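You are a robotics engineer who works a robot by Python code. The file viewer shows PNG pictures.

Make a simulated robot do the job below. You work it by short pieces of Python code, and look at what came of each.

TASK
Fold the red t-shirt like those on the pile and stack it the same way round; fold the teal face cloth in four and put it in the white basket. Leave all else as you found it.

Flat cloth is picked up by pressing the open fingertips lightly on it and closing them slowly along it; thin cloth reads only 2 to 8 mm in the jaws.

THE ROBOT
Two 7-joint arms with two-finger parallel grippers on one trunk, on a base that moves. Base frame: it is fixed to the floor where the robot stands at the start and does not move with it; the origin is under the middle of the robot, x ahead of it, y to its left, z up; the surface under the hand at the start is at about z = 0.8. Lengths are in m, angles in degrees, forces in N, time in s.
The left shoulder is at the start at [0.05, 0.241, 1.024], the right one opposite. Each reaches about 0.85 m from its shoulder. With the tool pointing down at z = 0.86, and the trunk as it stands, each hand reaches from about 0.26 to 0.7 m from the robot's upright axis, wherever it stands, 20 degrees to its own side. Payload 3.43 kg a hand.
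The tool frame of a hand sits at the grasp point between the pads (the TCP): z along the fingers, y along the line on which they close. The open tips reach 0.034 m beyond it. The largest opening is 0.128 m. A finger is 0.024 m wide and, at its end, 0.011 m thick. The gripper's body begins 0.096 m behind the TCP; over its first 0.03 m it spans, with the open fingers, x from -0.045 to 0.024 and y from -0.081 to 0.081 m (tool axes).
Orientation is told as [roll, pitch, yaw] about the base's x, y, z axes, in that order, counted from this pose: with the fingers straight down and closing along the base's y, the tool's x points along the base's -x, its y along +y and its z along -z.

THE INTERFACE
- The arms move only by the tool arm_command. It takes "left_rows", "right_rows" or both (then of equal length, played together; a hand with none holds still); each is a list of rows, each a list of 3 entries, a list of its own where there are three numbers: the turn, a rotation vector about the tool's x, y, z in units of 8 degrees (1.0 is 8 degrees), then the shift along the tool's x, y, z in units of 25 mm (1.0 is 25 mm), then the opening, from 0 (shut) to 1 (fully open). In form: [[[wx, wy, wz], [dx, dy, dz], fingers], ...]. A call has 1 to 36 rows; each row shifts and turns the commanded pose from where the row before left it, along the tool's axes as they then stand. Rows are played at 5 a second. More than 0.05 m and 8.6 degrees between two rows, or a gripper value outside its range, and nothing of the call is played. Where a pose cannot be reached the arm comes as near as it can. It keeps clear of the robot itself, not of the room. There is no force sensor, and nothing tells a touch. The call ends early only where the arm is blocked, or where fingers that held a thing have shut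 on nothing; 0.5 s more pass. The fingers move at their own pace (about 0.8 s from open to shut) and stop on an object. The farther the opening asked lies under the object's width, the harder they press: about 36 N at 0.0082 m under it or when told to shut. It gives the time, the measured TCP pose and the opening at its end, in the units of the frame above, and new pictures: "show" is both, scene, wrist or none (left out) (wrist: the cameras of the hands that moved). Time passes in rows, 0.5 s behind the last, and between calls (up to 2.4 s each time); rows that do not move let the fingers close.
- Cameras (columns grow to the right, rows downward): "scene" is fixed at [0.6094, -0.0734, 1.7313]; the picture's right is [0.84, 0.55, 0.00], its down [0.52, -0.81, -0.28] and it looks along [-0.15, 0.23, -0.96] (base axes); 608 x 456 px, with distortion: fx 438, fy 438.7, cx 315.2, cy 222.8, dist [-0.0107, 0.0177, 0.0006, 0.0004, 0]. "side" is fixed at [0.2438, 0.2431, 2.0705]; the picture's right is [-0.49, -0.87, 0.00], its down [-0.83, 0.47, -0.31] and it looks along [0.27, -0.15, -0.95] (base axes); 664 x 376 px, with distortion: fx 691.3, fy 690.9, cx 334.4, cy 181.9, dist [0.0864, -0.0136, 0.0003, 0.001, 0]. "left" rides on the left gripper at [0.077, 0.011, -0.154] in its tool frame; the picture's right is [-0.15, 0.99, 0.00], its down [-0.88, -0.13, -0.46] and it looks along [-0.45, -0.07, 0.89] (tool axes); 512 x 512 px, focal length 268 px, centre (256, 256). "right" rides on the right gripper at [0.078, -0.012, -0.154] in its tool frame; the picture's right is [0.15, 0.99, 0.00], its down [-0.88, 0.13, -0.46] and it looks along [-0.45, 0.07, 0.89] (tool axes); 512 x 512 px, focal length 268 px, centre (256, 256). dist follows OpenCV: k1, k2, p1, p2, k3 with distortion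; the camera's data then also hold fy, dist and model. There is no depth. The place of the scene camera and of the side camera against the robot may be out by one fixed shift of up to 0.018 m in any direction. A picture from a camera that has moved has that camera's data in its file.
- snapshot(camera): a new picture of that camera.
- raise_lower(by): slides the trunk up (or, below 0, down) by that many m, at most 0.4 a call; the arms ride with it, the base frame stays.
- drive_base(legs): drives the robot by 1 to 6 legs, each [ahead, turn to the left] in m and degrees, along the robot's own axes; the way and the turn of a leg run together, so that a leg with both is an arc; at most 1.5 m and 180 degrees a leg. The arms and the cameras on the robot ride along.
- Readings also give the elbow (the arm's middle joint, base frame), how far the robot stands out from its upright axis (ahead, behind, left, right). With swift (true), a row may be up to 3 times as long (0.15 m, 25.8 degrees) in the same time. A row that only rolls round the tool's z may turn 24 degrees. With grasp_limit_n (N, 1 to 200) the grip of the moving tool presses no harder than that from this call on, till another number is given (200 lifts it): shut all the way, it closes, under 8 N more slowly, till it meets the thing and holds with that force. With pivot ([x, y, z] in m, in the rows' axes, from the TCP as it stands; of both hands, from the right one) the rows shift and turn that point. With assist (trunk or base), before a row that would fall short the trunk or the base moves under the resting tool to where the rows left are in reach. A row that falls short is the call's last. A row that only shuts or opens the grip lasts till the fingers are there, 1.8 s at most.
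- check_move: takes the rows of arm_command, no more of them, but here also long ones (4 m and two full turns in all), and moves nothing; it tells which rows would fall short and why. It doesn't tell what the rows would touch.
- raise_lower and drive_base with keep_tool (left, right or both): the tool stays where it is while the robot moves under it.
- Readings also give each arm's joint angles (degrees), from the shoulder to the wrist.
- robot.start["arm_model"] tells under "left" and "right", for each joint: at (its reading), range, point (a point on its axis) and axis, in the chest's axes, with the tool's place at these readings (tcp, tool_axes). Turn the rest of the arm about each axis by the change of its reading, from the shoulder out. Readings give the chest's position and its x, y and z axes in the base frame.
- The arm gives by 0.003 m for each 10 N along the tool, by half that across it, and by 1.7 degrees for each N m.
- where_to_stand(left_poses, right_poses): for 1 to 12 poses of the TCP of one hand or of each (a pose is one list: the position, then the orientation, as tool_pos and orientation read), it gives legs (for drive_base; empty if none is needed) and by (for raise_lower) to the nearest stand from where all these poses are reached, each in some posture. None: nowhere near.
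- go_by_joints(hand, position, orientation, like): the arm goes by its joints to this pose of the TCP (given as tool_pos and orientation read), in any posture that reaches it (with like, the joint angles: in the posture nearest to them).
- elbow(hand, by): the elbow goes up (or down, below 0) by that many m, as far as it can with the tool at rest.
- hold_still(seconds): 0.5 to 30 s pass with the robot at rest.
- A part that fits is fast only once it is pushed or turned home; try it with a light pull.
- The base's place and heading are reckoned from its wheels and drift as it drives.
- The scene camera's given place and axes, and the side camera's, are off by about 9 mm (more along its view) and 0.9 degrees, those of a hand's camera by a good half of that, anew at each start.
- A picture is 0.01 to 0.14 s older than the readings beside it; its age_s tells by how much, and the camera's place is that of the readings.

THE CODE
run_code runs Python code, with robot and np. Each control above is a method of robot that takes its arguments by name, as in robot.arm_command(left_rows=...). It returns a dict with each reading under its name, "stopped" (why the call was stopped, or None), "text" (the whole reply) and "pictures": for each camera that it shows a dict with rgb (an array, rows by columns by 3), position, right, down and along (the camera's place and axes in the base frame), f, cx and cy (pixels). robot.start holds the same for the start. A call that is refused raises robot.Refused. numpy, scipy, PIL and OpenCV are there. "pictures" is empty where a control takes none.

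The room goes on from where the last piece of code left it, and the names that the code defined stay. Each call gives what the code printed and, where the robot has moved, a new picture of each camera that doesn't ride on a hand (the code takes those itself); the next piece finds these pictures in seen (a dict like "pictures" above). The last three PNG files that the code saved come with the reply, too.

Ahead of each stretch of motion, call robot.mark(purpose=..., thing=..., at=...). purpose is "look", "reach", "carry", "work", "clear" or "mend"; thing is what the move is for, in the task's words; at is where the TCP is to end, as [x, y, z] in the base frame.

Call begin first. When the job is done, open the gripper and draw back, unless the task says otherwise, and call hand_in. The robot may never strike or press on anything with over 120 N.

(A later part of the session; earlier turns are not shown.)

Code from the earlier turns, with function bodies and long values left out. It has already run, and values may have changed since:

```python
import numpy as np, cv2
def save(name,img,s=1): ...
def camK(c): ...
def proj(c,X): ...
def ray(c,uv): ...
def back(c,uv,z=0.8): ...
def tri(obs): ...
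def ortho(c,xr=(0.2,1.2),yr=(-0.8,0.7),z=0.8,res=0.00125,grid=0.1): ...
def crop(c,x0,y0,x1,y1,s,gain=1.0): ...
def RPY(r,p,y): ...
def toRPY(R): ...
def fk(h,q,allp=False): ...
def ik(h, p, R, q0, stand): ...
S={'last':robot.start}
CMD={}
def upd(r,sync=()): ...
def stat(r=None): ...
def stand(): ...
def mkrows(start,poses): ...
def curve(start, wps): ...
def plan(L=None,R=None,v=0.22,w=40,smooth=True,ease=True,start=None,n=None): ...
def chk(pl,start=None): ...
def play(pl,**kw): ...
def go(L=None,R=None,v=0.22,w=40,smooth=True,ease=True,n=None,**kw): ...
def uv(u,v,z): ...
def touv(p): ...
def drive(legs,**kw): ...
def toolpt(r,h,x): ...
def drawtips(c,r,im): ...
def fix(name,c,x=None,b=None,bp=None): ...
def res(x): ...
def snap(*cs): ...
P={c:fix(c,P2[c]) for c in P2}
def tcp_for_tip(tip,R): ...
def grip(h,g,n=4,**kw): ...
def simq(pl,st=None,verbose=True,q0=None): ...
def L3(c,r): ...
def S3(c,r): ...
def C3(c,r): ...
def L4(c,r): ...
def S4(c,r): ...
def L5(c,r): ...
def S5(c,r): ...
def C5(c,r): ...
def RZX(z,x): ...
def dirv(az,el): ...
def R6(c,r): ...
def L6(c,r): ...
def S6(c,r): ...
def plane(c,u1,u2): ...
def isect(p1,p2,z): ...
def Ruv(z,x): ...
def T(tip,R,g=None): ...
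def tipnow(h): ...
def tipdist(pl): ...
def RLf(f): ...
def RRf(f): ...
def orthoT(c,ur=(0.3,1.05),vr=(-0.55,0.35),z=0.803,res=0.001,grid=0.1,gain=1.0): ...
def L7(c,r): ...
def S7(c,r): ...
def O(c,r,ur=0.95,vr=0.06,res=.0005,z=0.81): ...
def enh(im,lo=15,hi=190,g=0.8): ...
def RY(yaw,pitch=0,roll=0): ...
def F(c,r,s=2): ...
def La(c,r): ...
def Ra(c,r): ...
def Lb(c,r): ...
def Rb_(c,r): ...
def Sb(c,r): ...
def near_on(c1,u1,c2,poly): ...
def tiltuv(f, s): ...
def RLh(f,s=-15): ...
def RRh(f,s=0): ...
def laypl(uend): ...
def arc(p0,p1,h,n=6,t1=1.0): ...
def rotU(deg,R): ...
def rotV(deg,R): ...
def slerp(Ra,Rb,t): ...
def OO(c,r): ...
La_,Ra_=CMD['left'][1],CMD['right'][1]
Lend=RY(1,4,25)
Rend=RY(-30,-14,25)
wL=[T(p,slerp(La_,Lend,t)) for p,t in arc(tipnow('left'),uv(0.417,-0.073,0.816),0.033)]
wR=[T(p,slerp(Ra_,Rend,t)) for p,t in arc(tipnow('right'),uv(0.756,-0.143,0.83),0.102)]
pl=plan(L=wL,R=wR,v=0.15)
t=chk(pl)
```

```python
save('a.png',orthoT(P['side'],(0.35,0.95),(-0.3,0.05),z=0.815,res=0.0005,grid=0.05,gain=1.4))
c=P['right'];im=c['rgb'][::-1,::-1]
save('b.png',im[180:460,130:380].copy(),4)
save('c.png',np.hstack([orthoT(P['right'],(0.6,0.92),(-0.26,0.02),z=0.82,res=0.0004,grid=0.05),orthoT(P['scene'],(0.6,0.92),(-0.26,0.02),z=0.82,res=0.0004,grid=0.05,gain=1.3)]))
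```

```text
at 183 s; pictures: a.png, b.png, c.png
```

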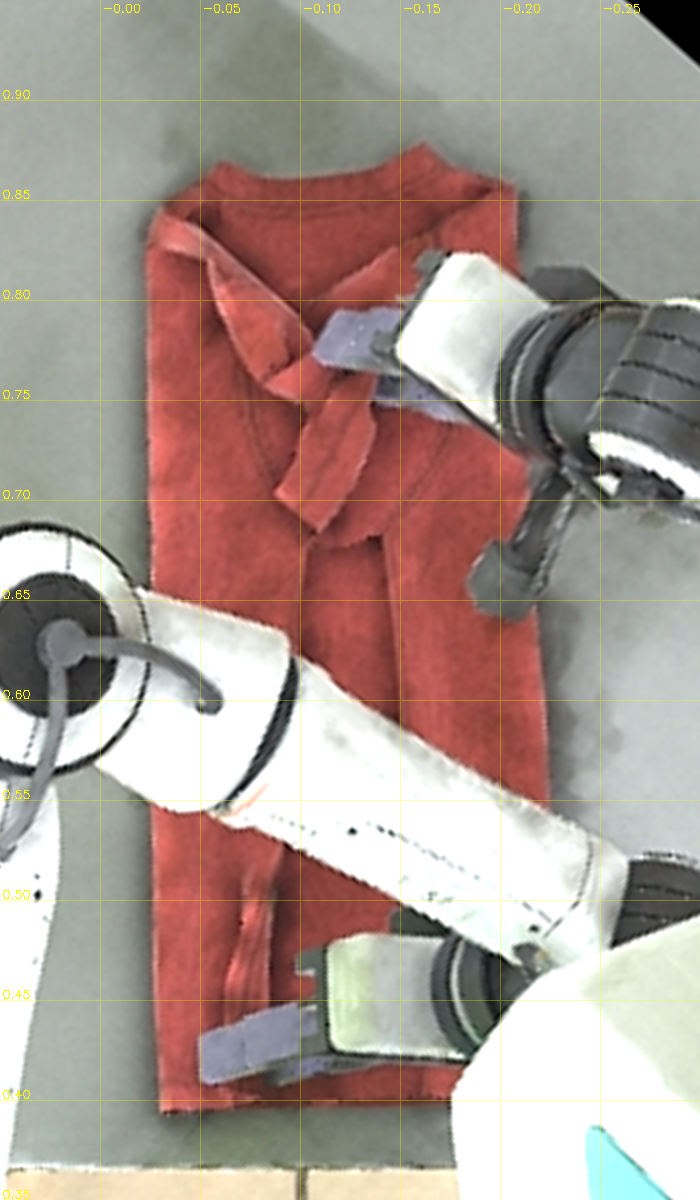

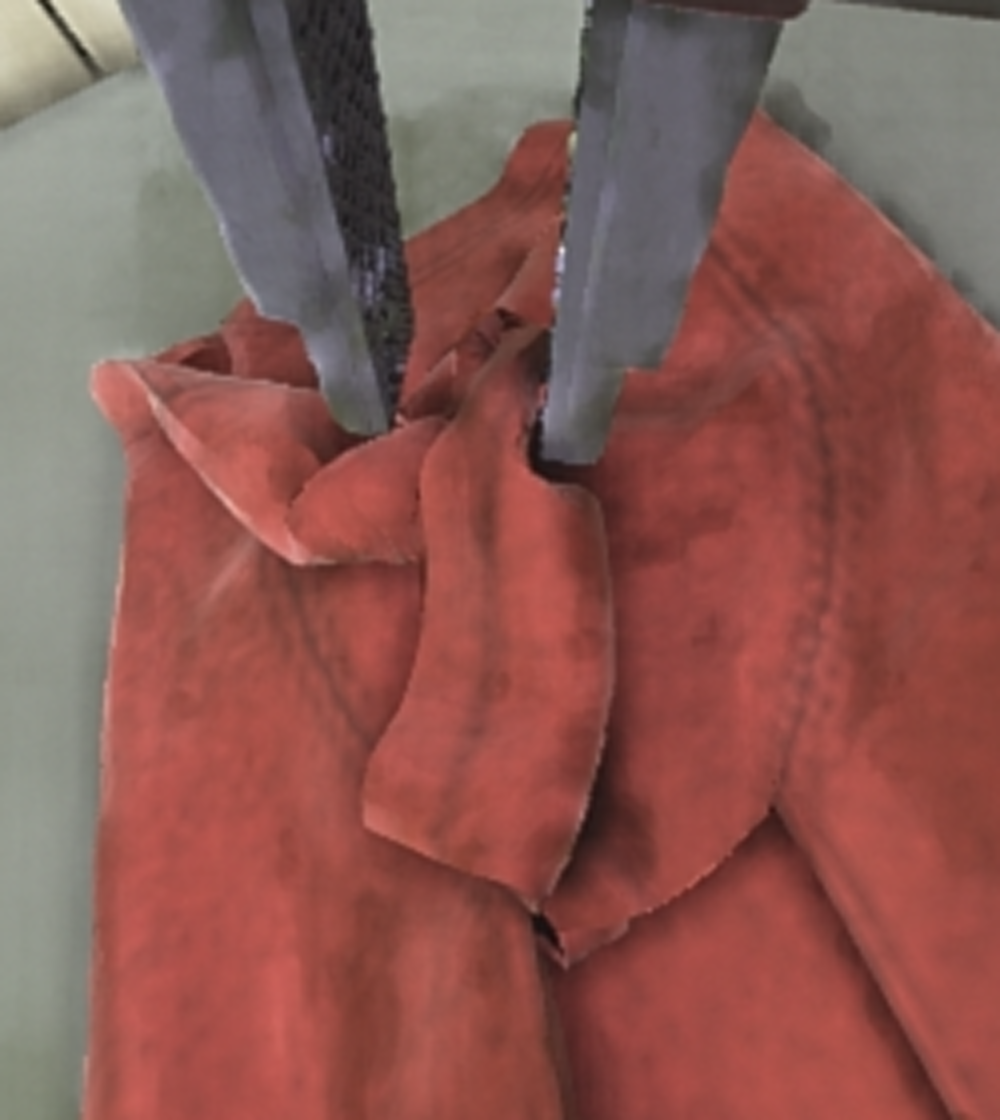

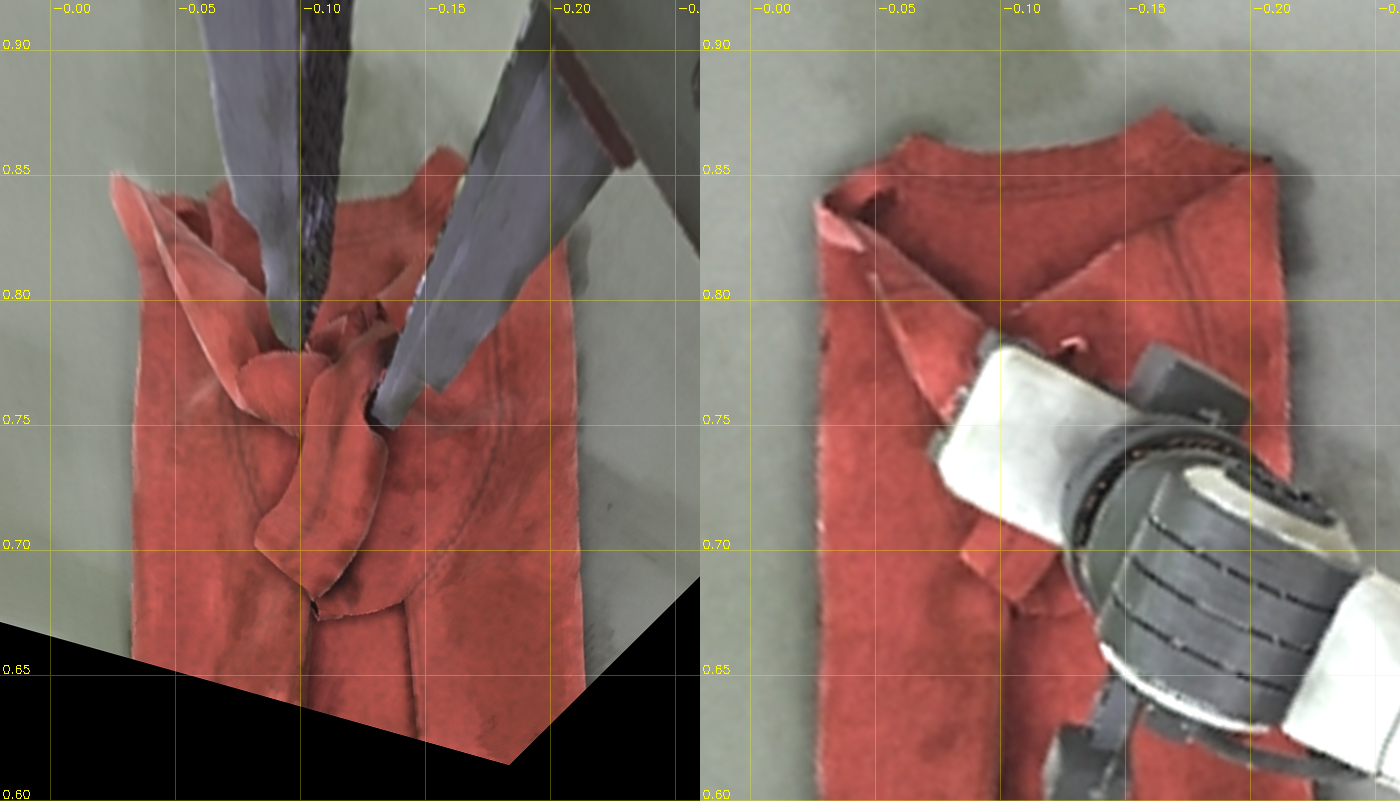

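```python
def Rb(x,y): return (511.5-(130+x/4),511.5-(180+y/4))
def viaT(c,u,v,z): return tuple(np.array(proj(c,uv(u,v,z))).reshape(-1))
def SA(x,y): return viaT(P['side'],0.95-y*0.0005,0.05-x*0.0005,0.815)
def SC(x,y): return viaT(P['scene'],0.92-y*0.0004,0.02-(x-700)*0.0004,0.82)
pts={'cuff near-left':[(P['right'],Rb(365,825)),(P['side'],SA(276,494)),(P['scene'],SC(961,554))],
'cuff near fold':[(P['right'],Rb(543,905)),(P['side'],SA(320,531)),(P['scene'],SC(1015,600))],
'top edge corner':[(P['right'],Rb(300,560)),(P['side'],SA(266,386))],
'top edge under cuff':[(P['right'],Rb(420,560)),(P['side'],SA(299,401))],
'L shoulder':[(P['right'],Rb(100,365)),(P['side'],SA(160,210)),(P['scene'],SC(819,198))],
'R armpit':[(P['right'],Rb(775,808)),(P['side'],SA(382,536))],
'R collar':[(P['right'],Rb(545,122)),(P['side'],SA(424,143)),(P['scene'],SC(1164,107))],
'cuff fold top':[(P['right'],Rb(595,492)),(P['side'],SA(374,415))],
}
for k,o in pts.items():
    X,e=tri(o);print(k,np.round(touv(X),4),np.round(X[2],4),np.round(e,4))
im=P['left']['rgb'][::-1,::-1]
save('a.png',np.clip(im[160:360,190:512]*1.3,0,255).astype(np.uint8),5)
save('b.png',np.hstack([orthoT(P['left'],(0.36,0.56),(-0.26,0.02),z=0.81,res=0.0003,grid=0.05,gain=1.3),orthoT(P['scene'],(0.36,0.56),(-0.26,0.02),z=0.81,res=0.0003,grid=0.05,gain=1.3)]))
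r=S['last'];print({k:r[k] for k in r if 'elbow' in k})
```

```text
cuff near-left [ 0.6978 -0.0852  0.8285] 0.8285 [0.0003 0.0008 0.0005]
cuff near fold [ 0.6796 -0.1072  0.8255] 0.8255 [0.0014 0.0016 0.0007]
top edge corner [ 0.7518 -0.0799  0.8275] 0.8275 [0.0007 0.0007]
top edge under cuff [ 0.7489 -0.099   0.8158] 0.8158 [0.0005 0.0005]
L shoulder [ 0.8405 -0.0292  0.8252] 0.8252 [0.0019 0.0009 0.0013]
R armpit [ 0.6823 -0.1413  0.8138] 0.8138 [0.0002 0.0002]
R collar [ 0.8823 -0.1637  0.806 ] 0.806 [0.0021 0.0009 0.0015]
cuff fold top [ 0.74   -0.1352  0.8226] 0.8226 [0.0002 0.0002]
{'left_elbow': [0.494, 0.197, 1.17], 'right_elbow': [0.58, -0.336, 1.087]}
at 183 s; pictures: a.png, b.png
```

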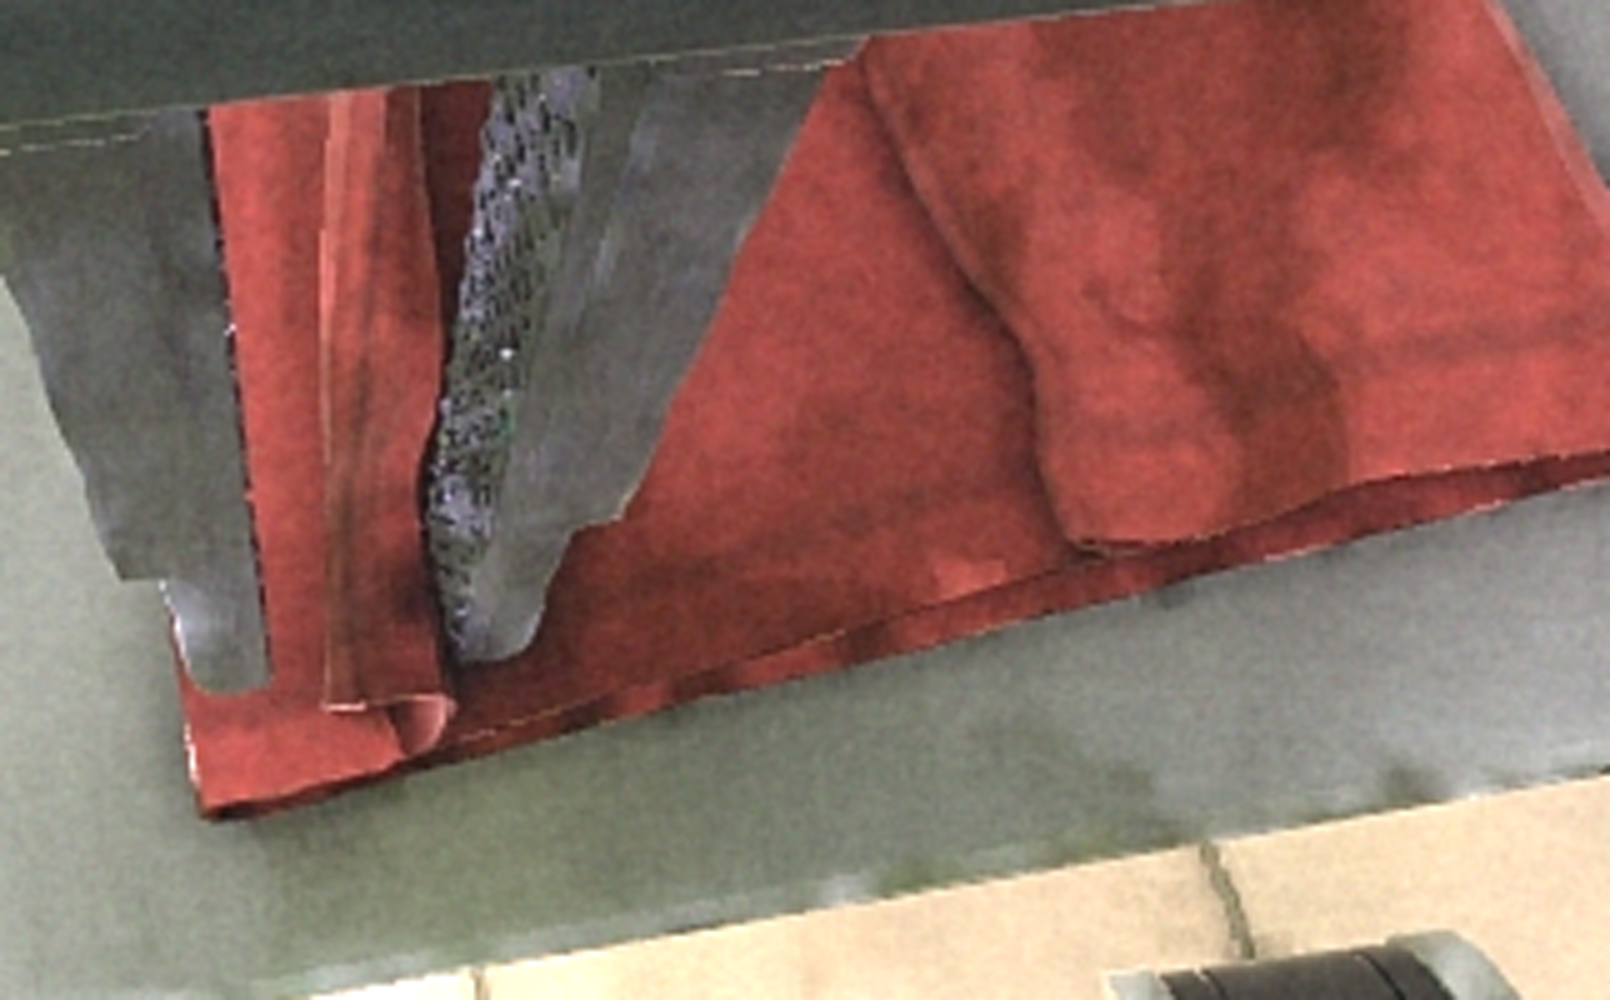

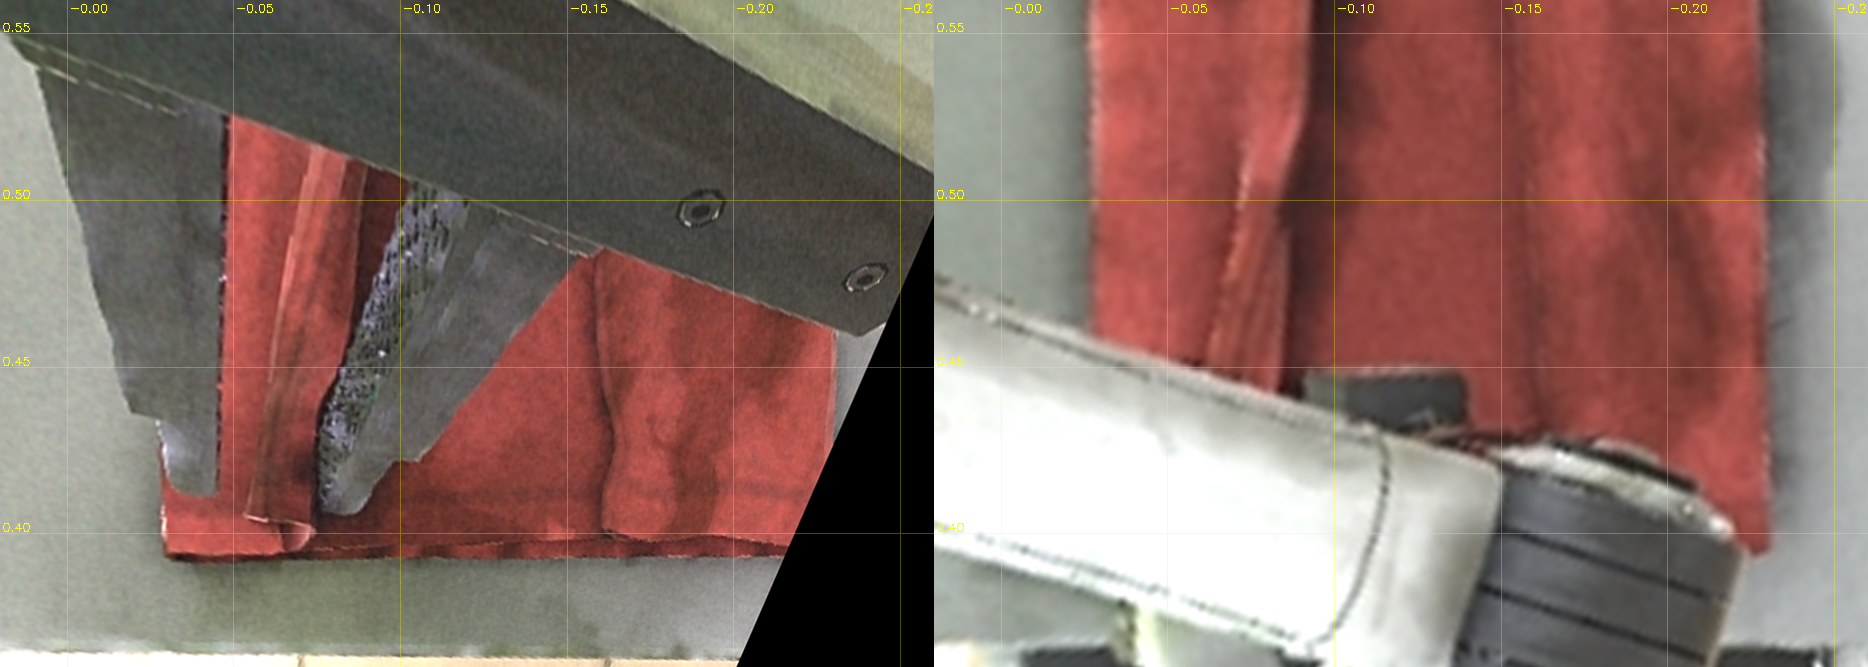

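```python
Lw=[T(uv(0.417,-0.065,0.822),RY(1,4,18),0.2),
    T(uv(0.419,-0.064,0.819),RY(1,4,9),0.2),
    T(uv(0.421,-0.066,0.8175),RY(1,4,3),0.2),
    T(uv(0.428,-0.122,0.8175),RY(5,4,0),0.2),
    T(uv(0.428,-0.128,0.838),RY(25,4,-3),0.25),
    T(uv(0.42,-0.105,0.86),RY(50,2,-5),0.3)]
Rw=[T(uv(0.748,-0.095,0.848),RY(-30,-14,16),0.3),
    T(uv(0.724,-0.042,0.842),RY(-30,-14,4),0.43),
    T(uv(0.720,-0.036,0.822),RY(-30,-14,0),0.43),
    T(uv(0.720,-0.120,0.8225),RY(-30,-14,0),0.43),
    T(uv(0.810,-0.147,0.824),RY(-30,-22,0),0.43),
    T(uv(0.805,-0.155,0.86),RY(-32,-20,0),0.4)]
pl=plan(L=Lw,R=Rw,v=[0.15,0.15,0.08,0.1,0.11,0.12],w=35,smooth=False)
print(len(pl['left']));print(chk(pl));Q=simq(pl)
for h in pl:
    print(h);print(np.round([np.r_[touv(p+R[:,2]*.034)[:2],(p+R[:,2]*.034)[2]] for p,R,g in pl[h]],4))
```

```text
18
every row is in reach
left end q [  98.   13. -100.  129.  -94.   76.  -12.] worst mm 0.0
right end q [  87.    1.  -91.   52. -112.   85.  -96.] worst mm 0.0
left
[[ 0.417  -0.065   0.8226]
 [ 0.4172 -0.0649  0.8217]
 [ 0.4181 -0.0644  0.8202]
 [ 0.4191 -0.0641  0.819 ]
 [ 0.4205 -0.0655  0.8178]
 [ 0.4221 -0.0745  0.8175]
 [ 0.4237 -0.0875  0.8175]
 [ 0.4253 -0.1006  0.8175]
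 [ 0.4269 -0.1136  0.8175]
 [ 0.428  -0.1225  0.8193]
 [ 0.4279 -0.124   0.8242]
 [ 0.4279 -0.1254  0.8291]
 [ 0.4279 -0.1269  0.834 ]
 [ 0.4276 -0.1268  0.8391]
 [ 0.4254 -0.1207  0.8451]
 [ 0.4232 -0.1145  0.851 ]
 [ 0.4211 -0.1082  0.857 ]
 [ 0.42   -0.105   0.86  ]]
right
[[ 0.7561 -0.1117  0.8417]
 [ 0.746  -0.0904  0.8474]
 [ 0.7348 -0.0657  0.8445]
 [ 0.7239 -0.0418  0.8414]
 [ 0.721  -0.0375  0.827 ]
 [ 0.72   -0.0488  0.8221]
 [ 0.72   -0.0683  0.8222]
 [ 0.72   -0.0879  0.8223]
 [ 0.72   -0.1074  0.8224]
 [ 0.7277 -0.1223  0.8226]
 [ 0.7493 -0.1288  0.8229]
 [ 0.7709 -0.1353  0.8233]
 [ 0.7925 -0.1418  0.8237]
 [ 0.8097 -0.1474  0.8259]
 [ 0.8084 -0.1496  0.8356]
 [ 0.807  -0.1518  0.8454]
 [ 0.8057 -0.1539  0.8551]
 [ 0.805  -0.155   0.86  ]]
at 183 s; pictures: scene, side
```

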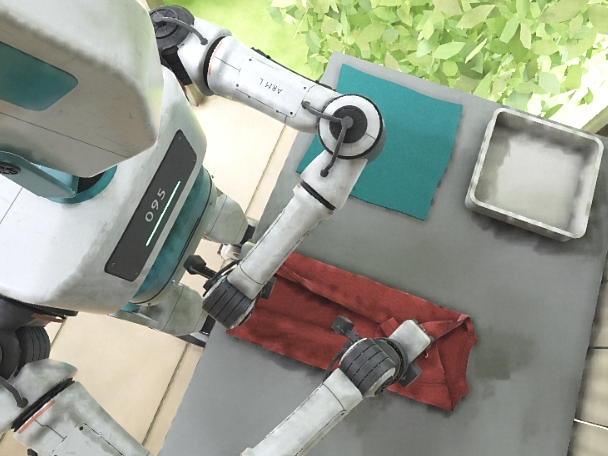

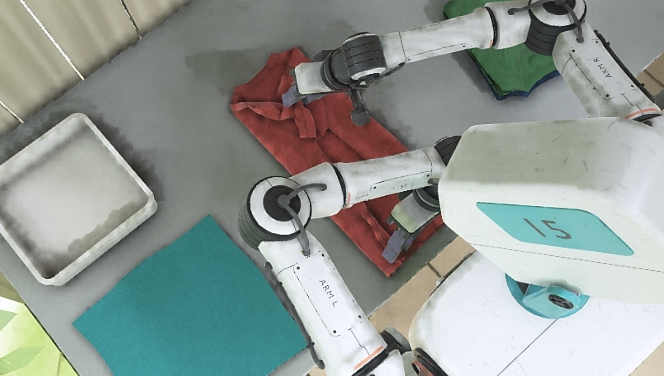

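```python
robot.mark(purpose='work',thing='red t-shirt (smooth the left sleeve and flap)',at=list(tcp_for_tip(uv(0.720,-0.120,0.8225),RY(-30,-14,0))))
pl=plan(L=Lw[:4],R=Rw[:4],v=[0.15,0.15,0.06,0.1],w=35,smooth=False)
play(pl);stat()
snap('scene','side','left','right')
save('a.png',orthoT(P['side'],(0.35,0.95),(-0.3,0.05),z=0.815,res=0.0006,grid=0.05,gain=1.4))
save('c.png',np.hstack([P['left']['rgb'][::-1,::-1],P['right']['rgb'][::-1,::-1]]),1.8)
```

```text
t 185.5 stopped None base [0.1811, -0.0602, 11.5] chest [0.1827, -0.062, 1.1482]
  left [ 0.446  -0.0298  0.852 ] [ 0.2  4.  17.3] open 0.0256 cmd [ 0.4463 -0.0289  0.8514] q [92.5, 7.5, -103.8, 117.0, -90.2, 75.3, -65.4]
  right [0.7215 0.0342 0.8573] [  0.  -13.9 -17.8] open 0.0538 cmd [0.7213 0.0361 0.8555] q [83.3, 5.1, -91.7, 70.9, -109.5, 87.1, -83.8]
at 186 s; pictures: scene, side, a.png, c.png
```

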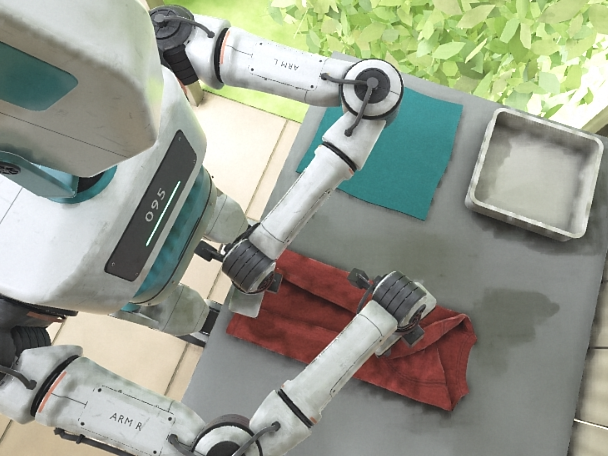

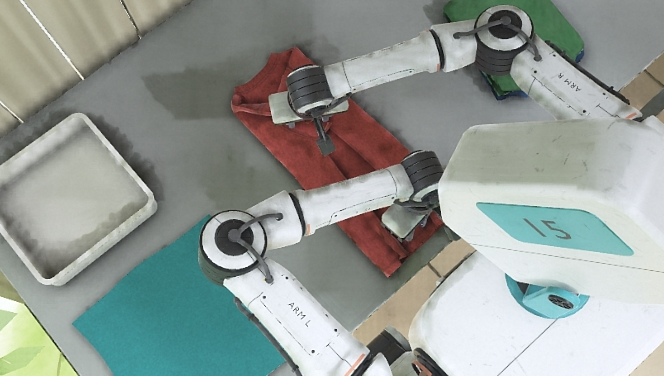

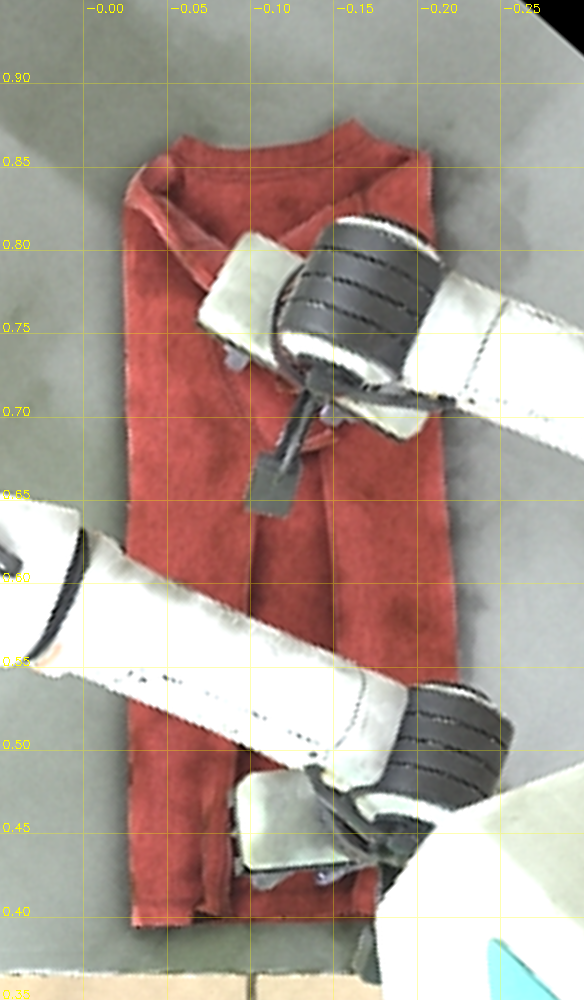

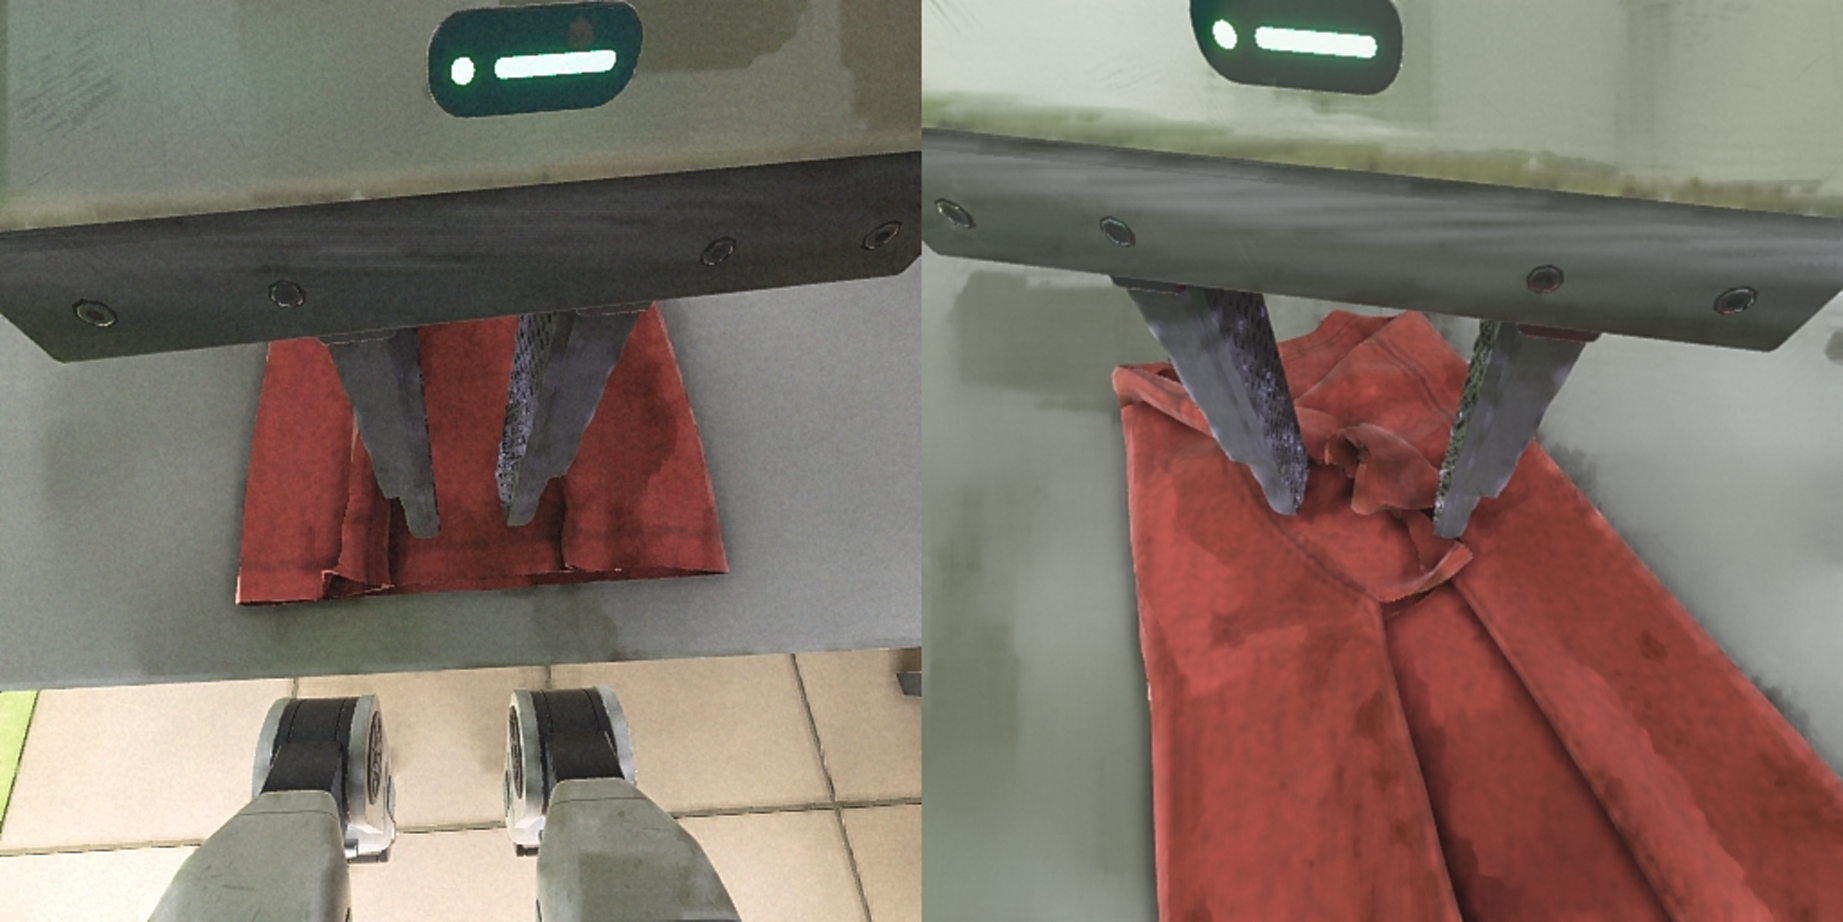

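```python
im=P['right']['rgb'][::-1,::-1]
save('a.png',np.clip(im[160:360,90:350]*1.15,0,255).astype(np.uint8),6)
save('b.png',np.hstack([orthoT(P['right'],(0.6,0.92),(-0.26,0.02),z=0.822,res=0.0004,grid=0.05),orthoT(P['scene'],(0.6,0.92),(-0.26,0.02),z=0.822,res=0.0004,grid=0.05,gain=1.3)]))
im=P['left']['rgb'][::-1,::-1]
save('c.png',np.clip(im[200:360,120:420]*1.5,0,255).astype(np.uint8),6)
```

```text
at 186 s; pictures: a.png, b.png, c.png
```

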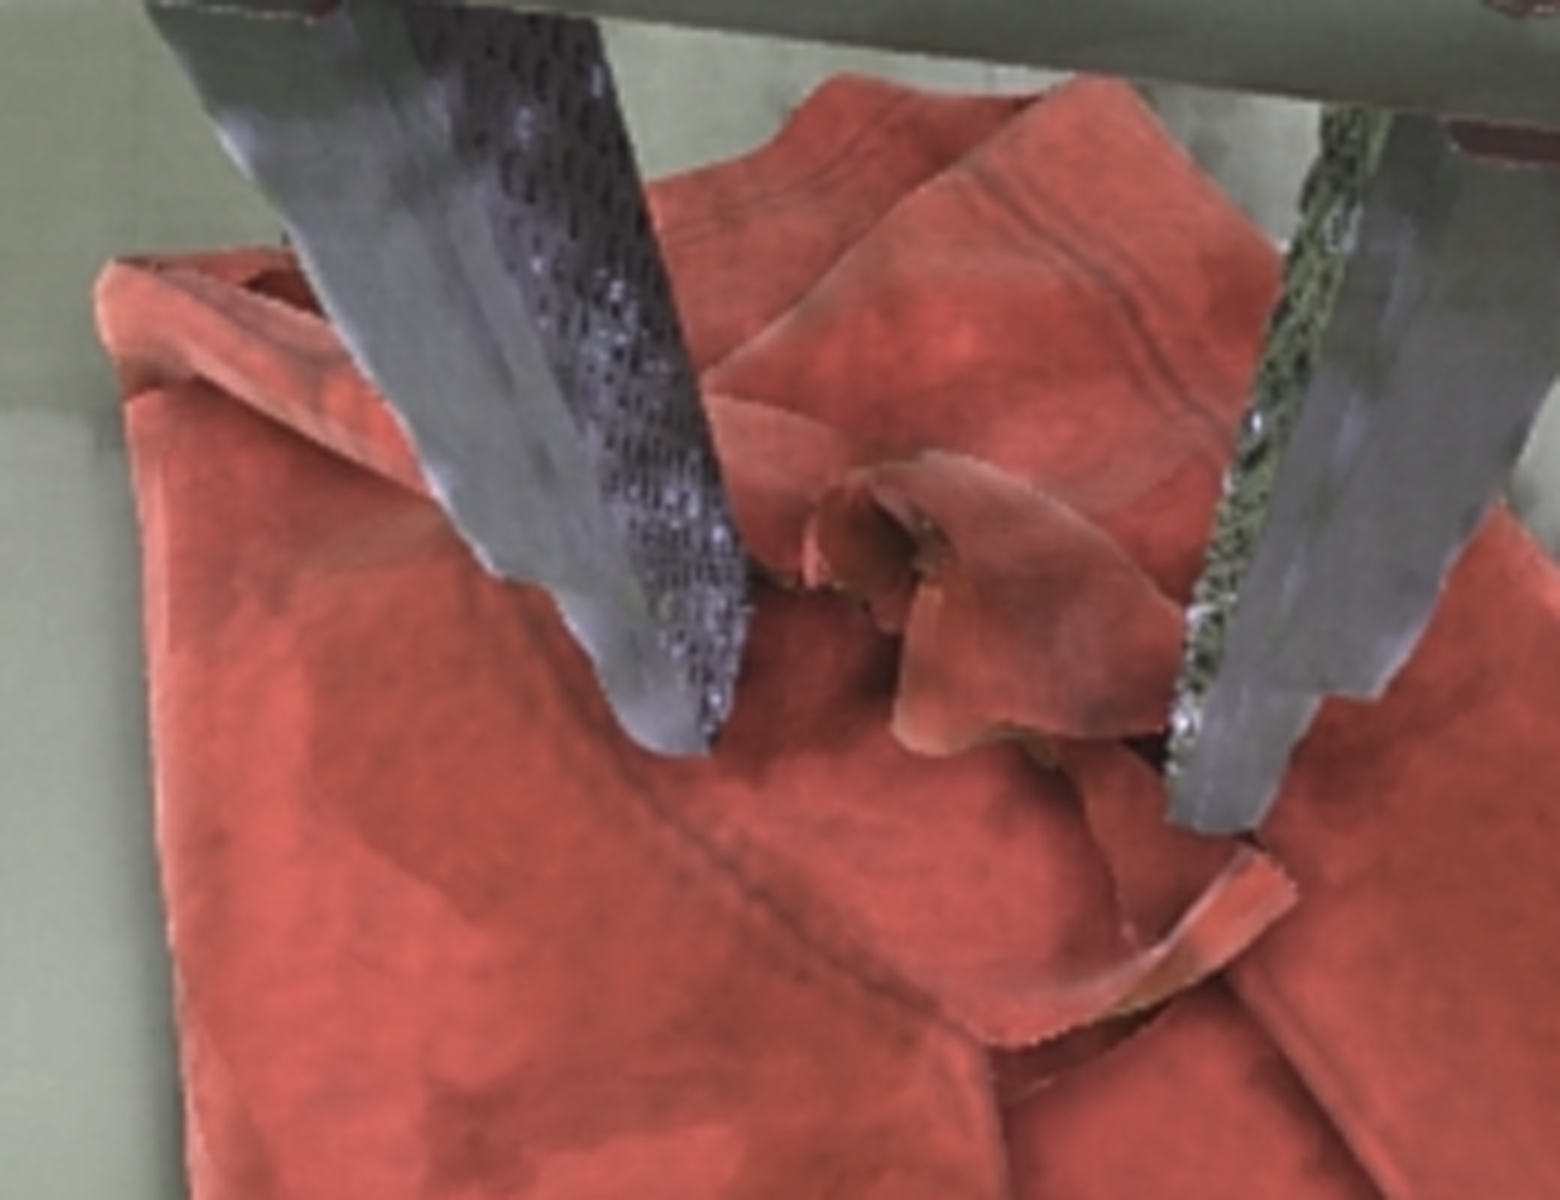

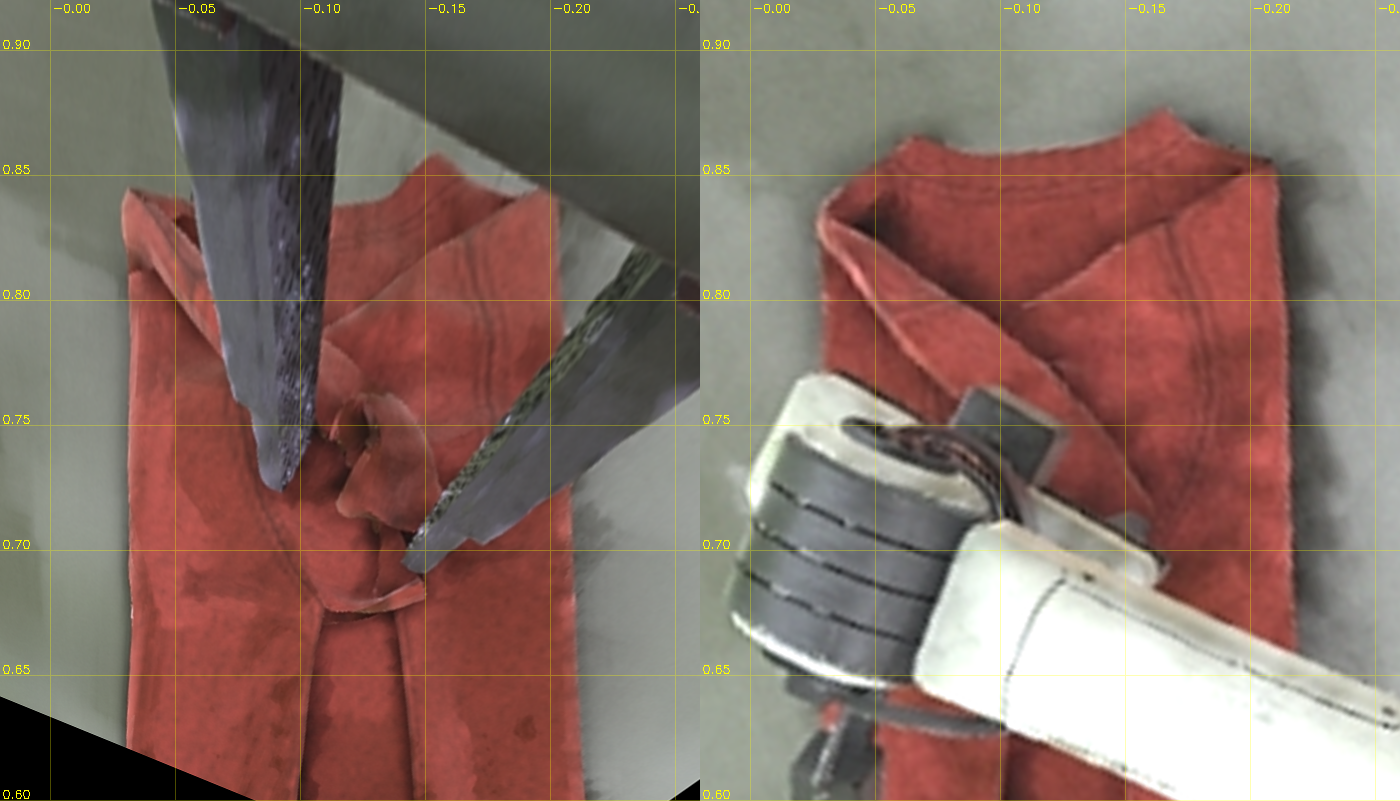

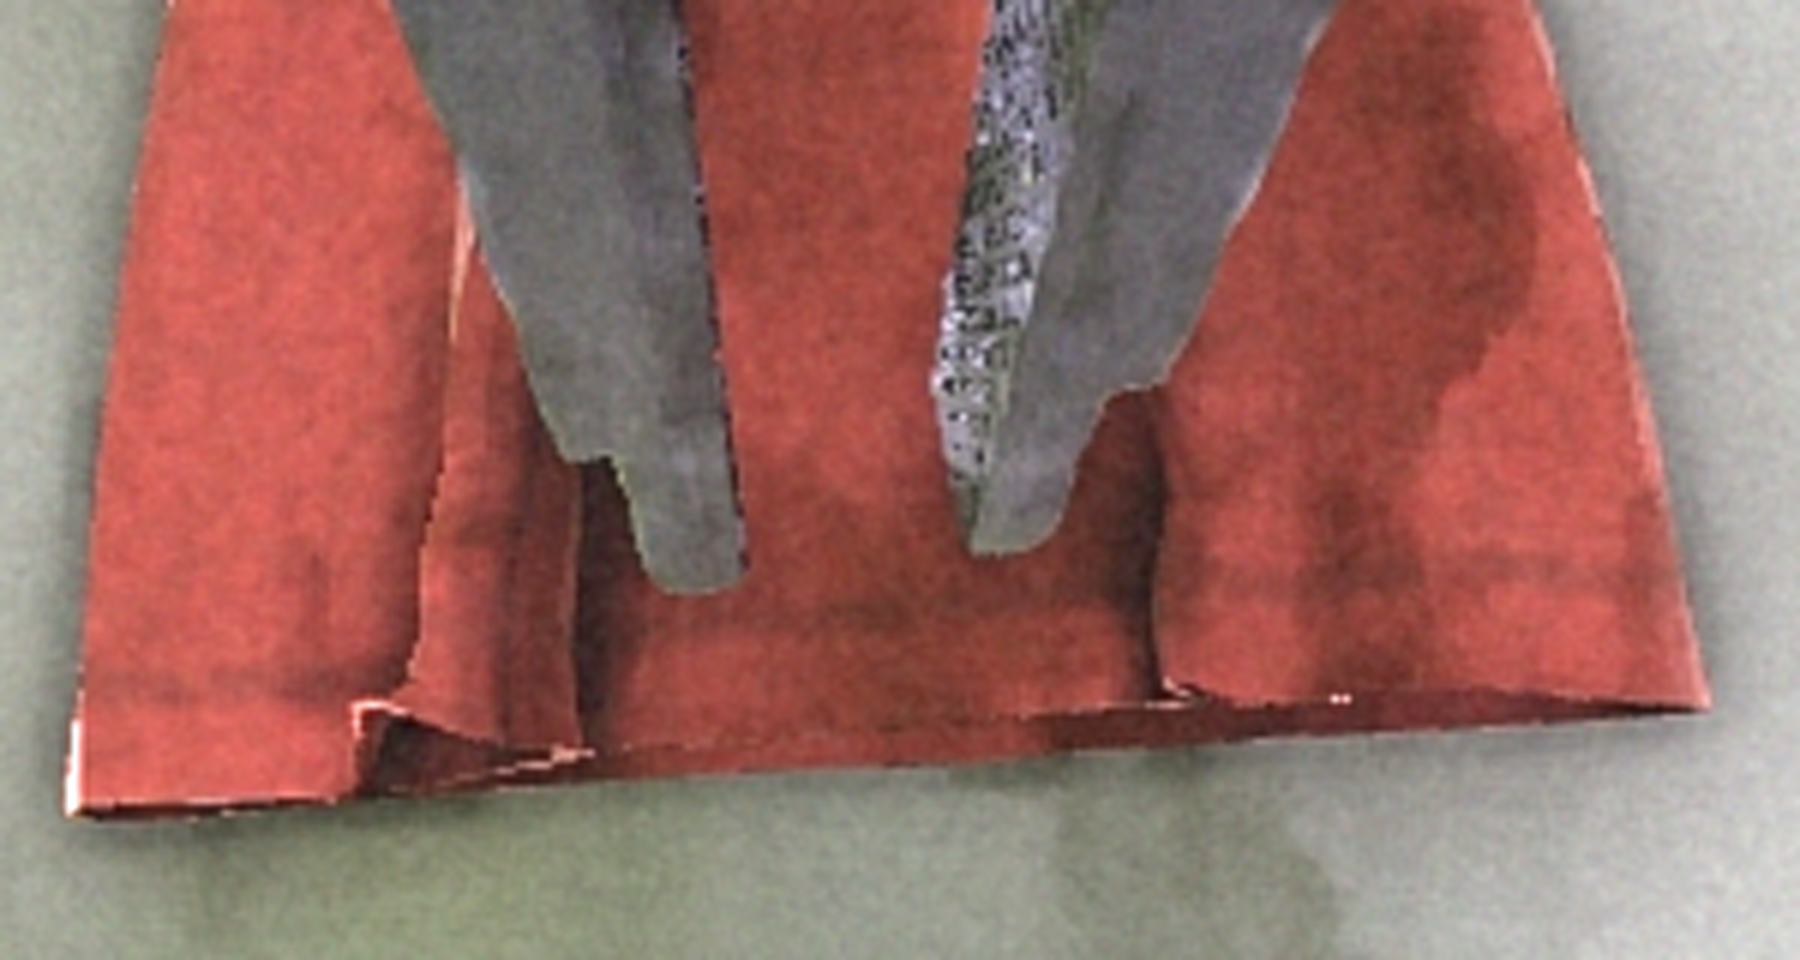

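```python
Rw=[T(uv(0.714,-0.131,0.8215),RY(-30,-14,0),0.25),
    T(uv(0.755,-0.151,0.8225),RY(-30,-17,0),0.25),
    T(uv(0.800,-0.172,0.8235),RY(-32,-20,0),0.25),
    T(uv(0.800,-0.185,0.865),RY(-36,-18,0),0.3)]
Lw=[T(uv(0.428,-0.122,0.83),RY(9,4,0),0.2),
    T(uv(0.426,-0.11,0.85),RY(24,4,-2),0.25),
    T(uv(0.422,-0.095,0.862),RY(42,2,-3),0.3),
    T(uv(0.418,-0.08,0.868),RY(58,0,-3),0.3)]
pl=plan(L=Lw,R=Rw,v=[0.08,0.1,0.1,0.12],w=40,smooth=False)
t=chk(pl);print(len(pl['left']),t)
if 'every row' in t:
    play(pl);stat()
    snap('scene','side','left','right')
    save('a.png',np.hstack([orthoT(P['side'],(0.35,0.95),(-0.3,0.05),z=0.815,res=0.0006,grid=0.05,gain=1.4),orthoT(P['scene'],(0.35,0.95),(-0.3,0.05),z=0.815,res=0.0006,grid=0.05,gain=1.3)]))
    save('c.png',np.hstack([P['left']['rgb'][::-1,::-1],P['right']['rgb'][::-1,::-1]]),1.8)
```

```text
9 every row is in reach
t 187.8 stopped None base [0.1811, -0.0602, 11.5] chest [0.1828, -0.0621, 1.1482]
  left [0.423  0.0091 0.9019] [-3.2  0.1 70.4] open 0.0381 cmd [0.4238 0.01   0.902 ] q [100.3, 14.9, -100.0, 132.3, -90.7, 77.6, -4.0]
  right [ 0.811  -0.0113  0.8995] [  0.  -18.2 -23.7] open 0.0368 cmd [ 0.8114 -0.0089  0.8973] q [87.8, 5.4, -91.1, 56.1, -109.2, 86.5, -93.3]
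at 188 s; pictures: scene, side, a.png, c.png
```

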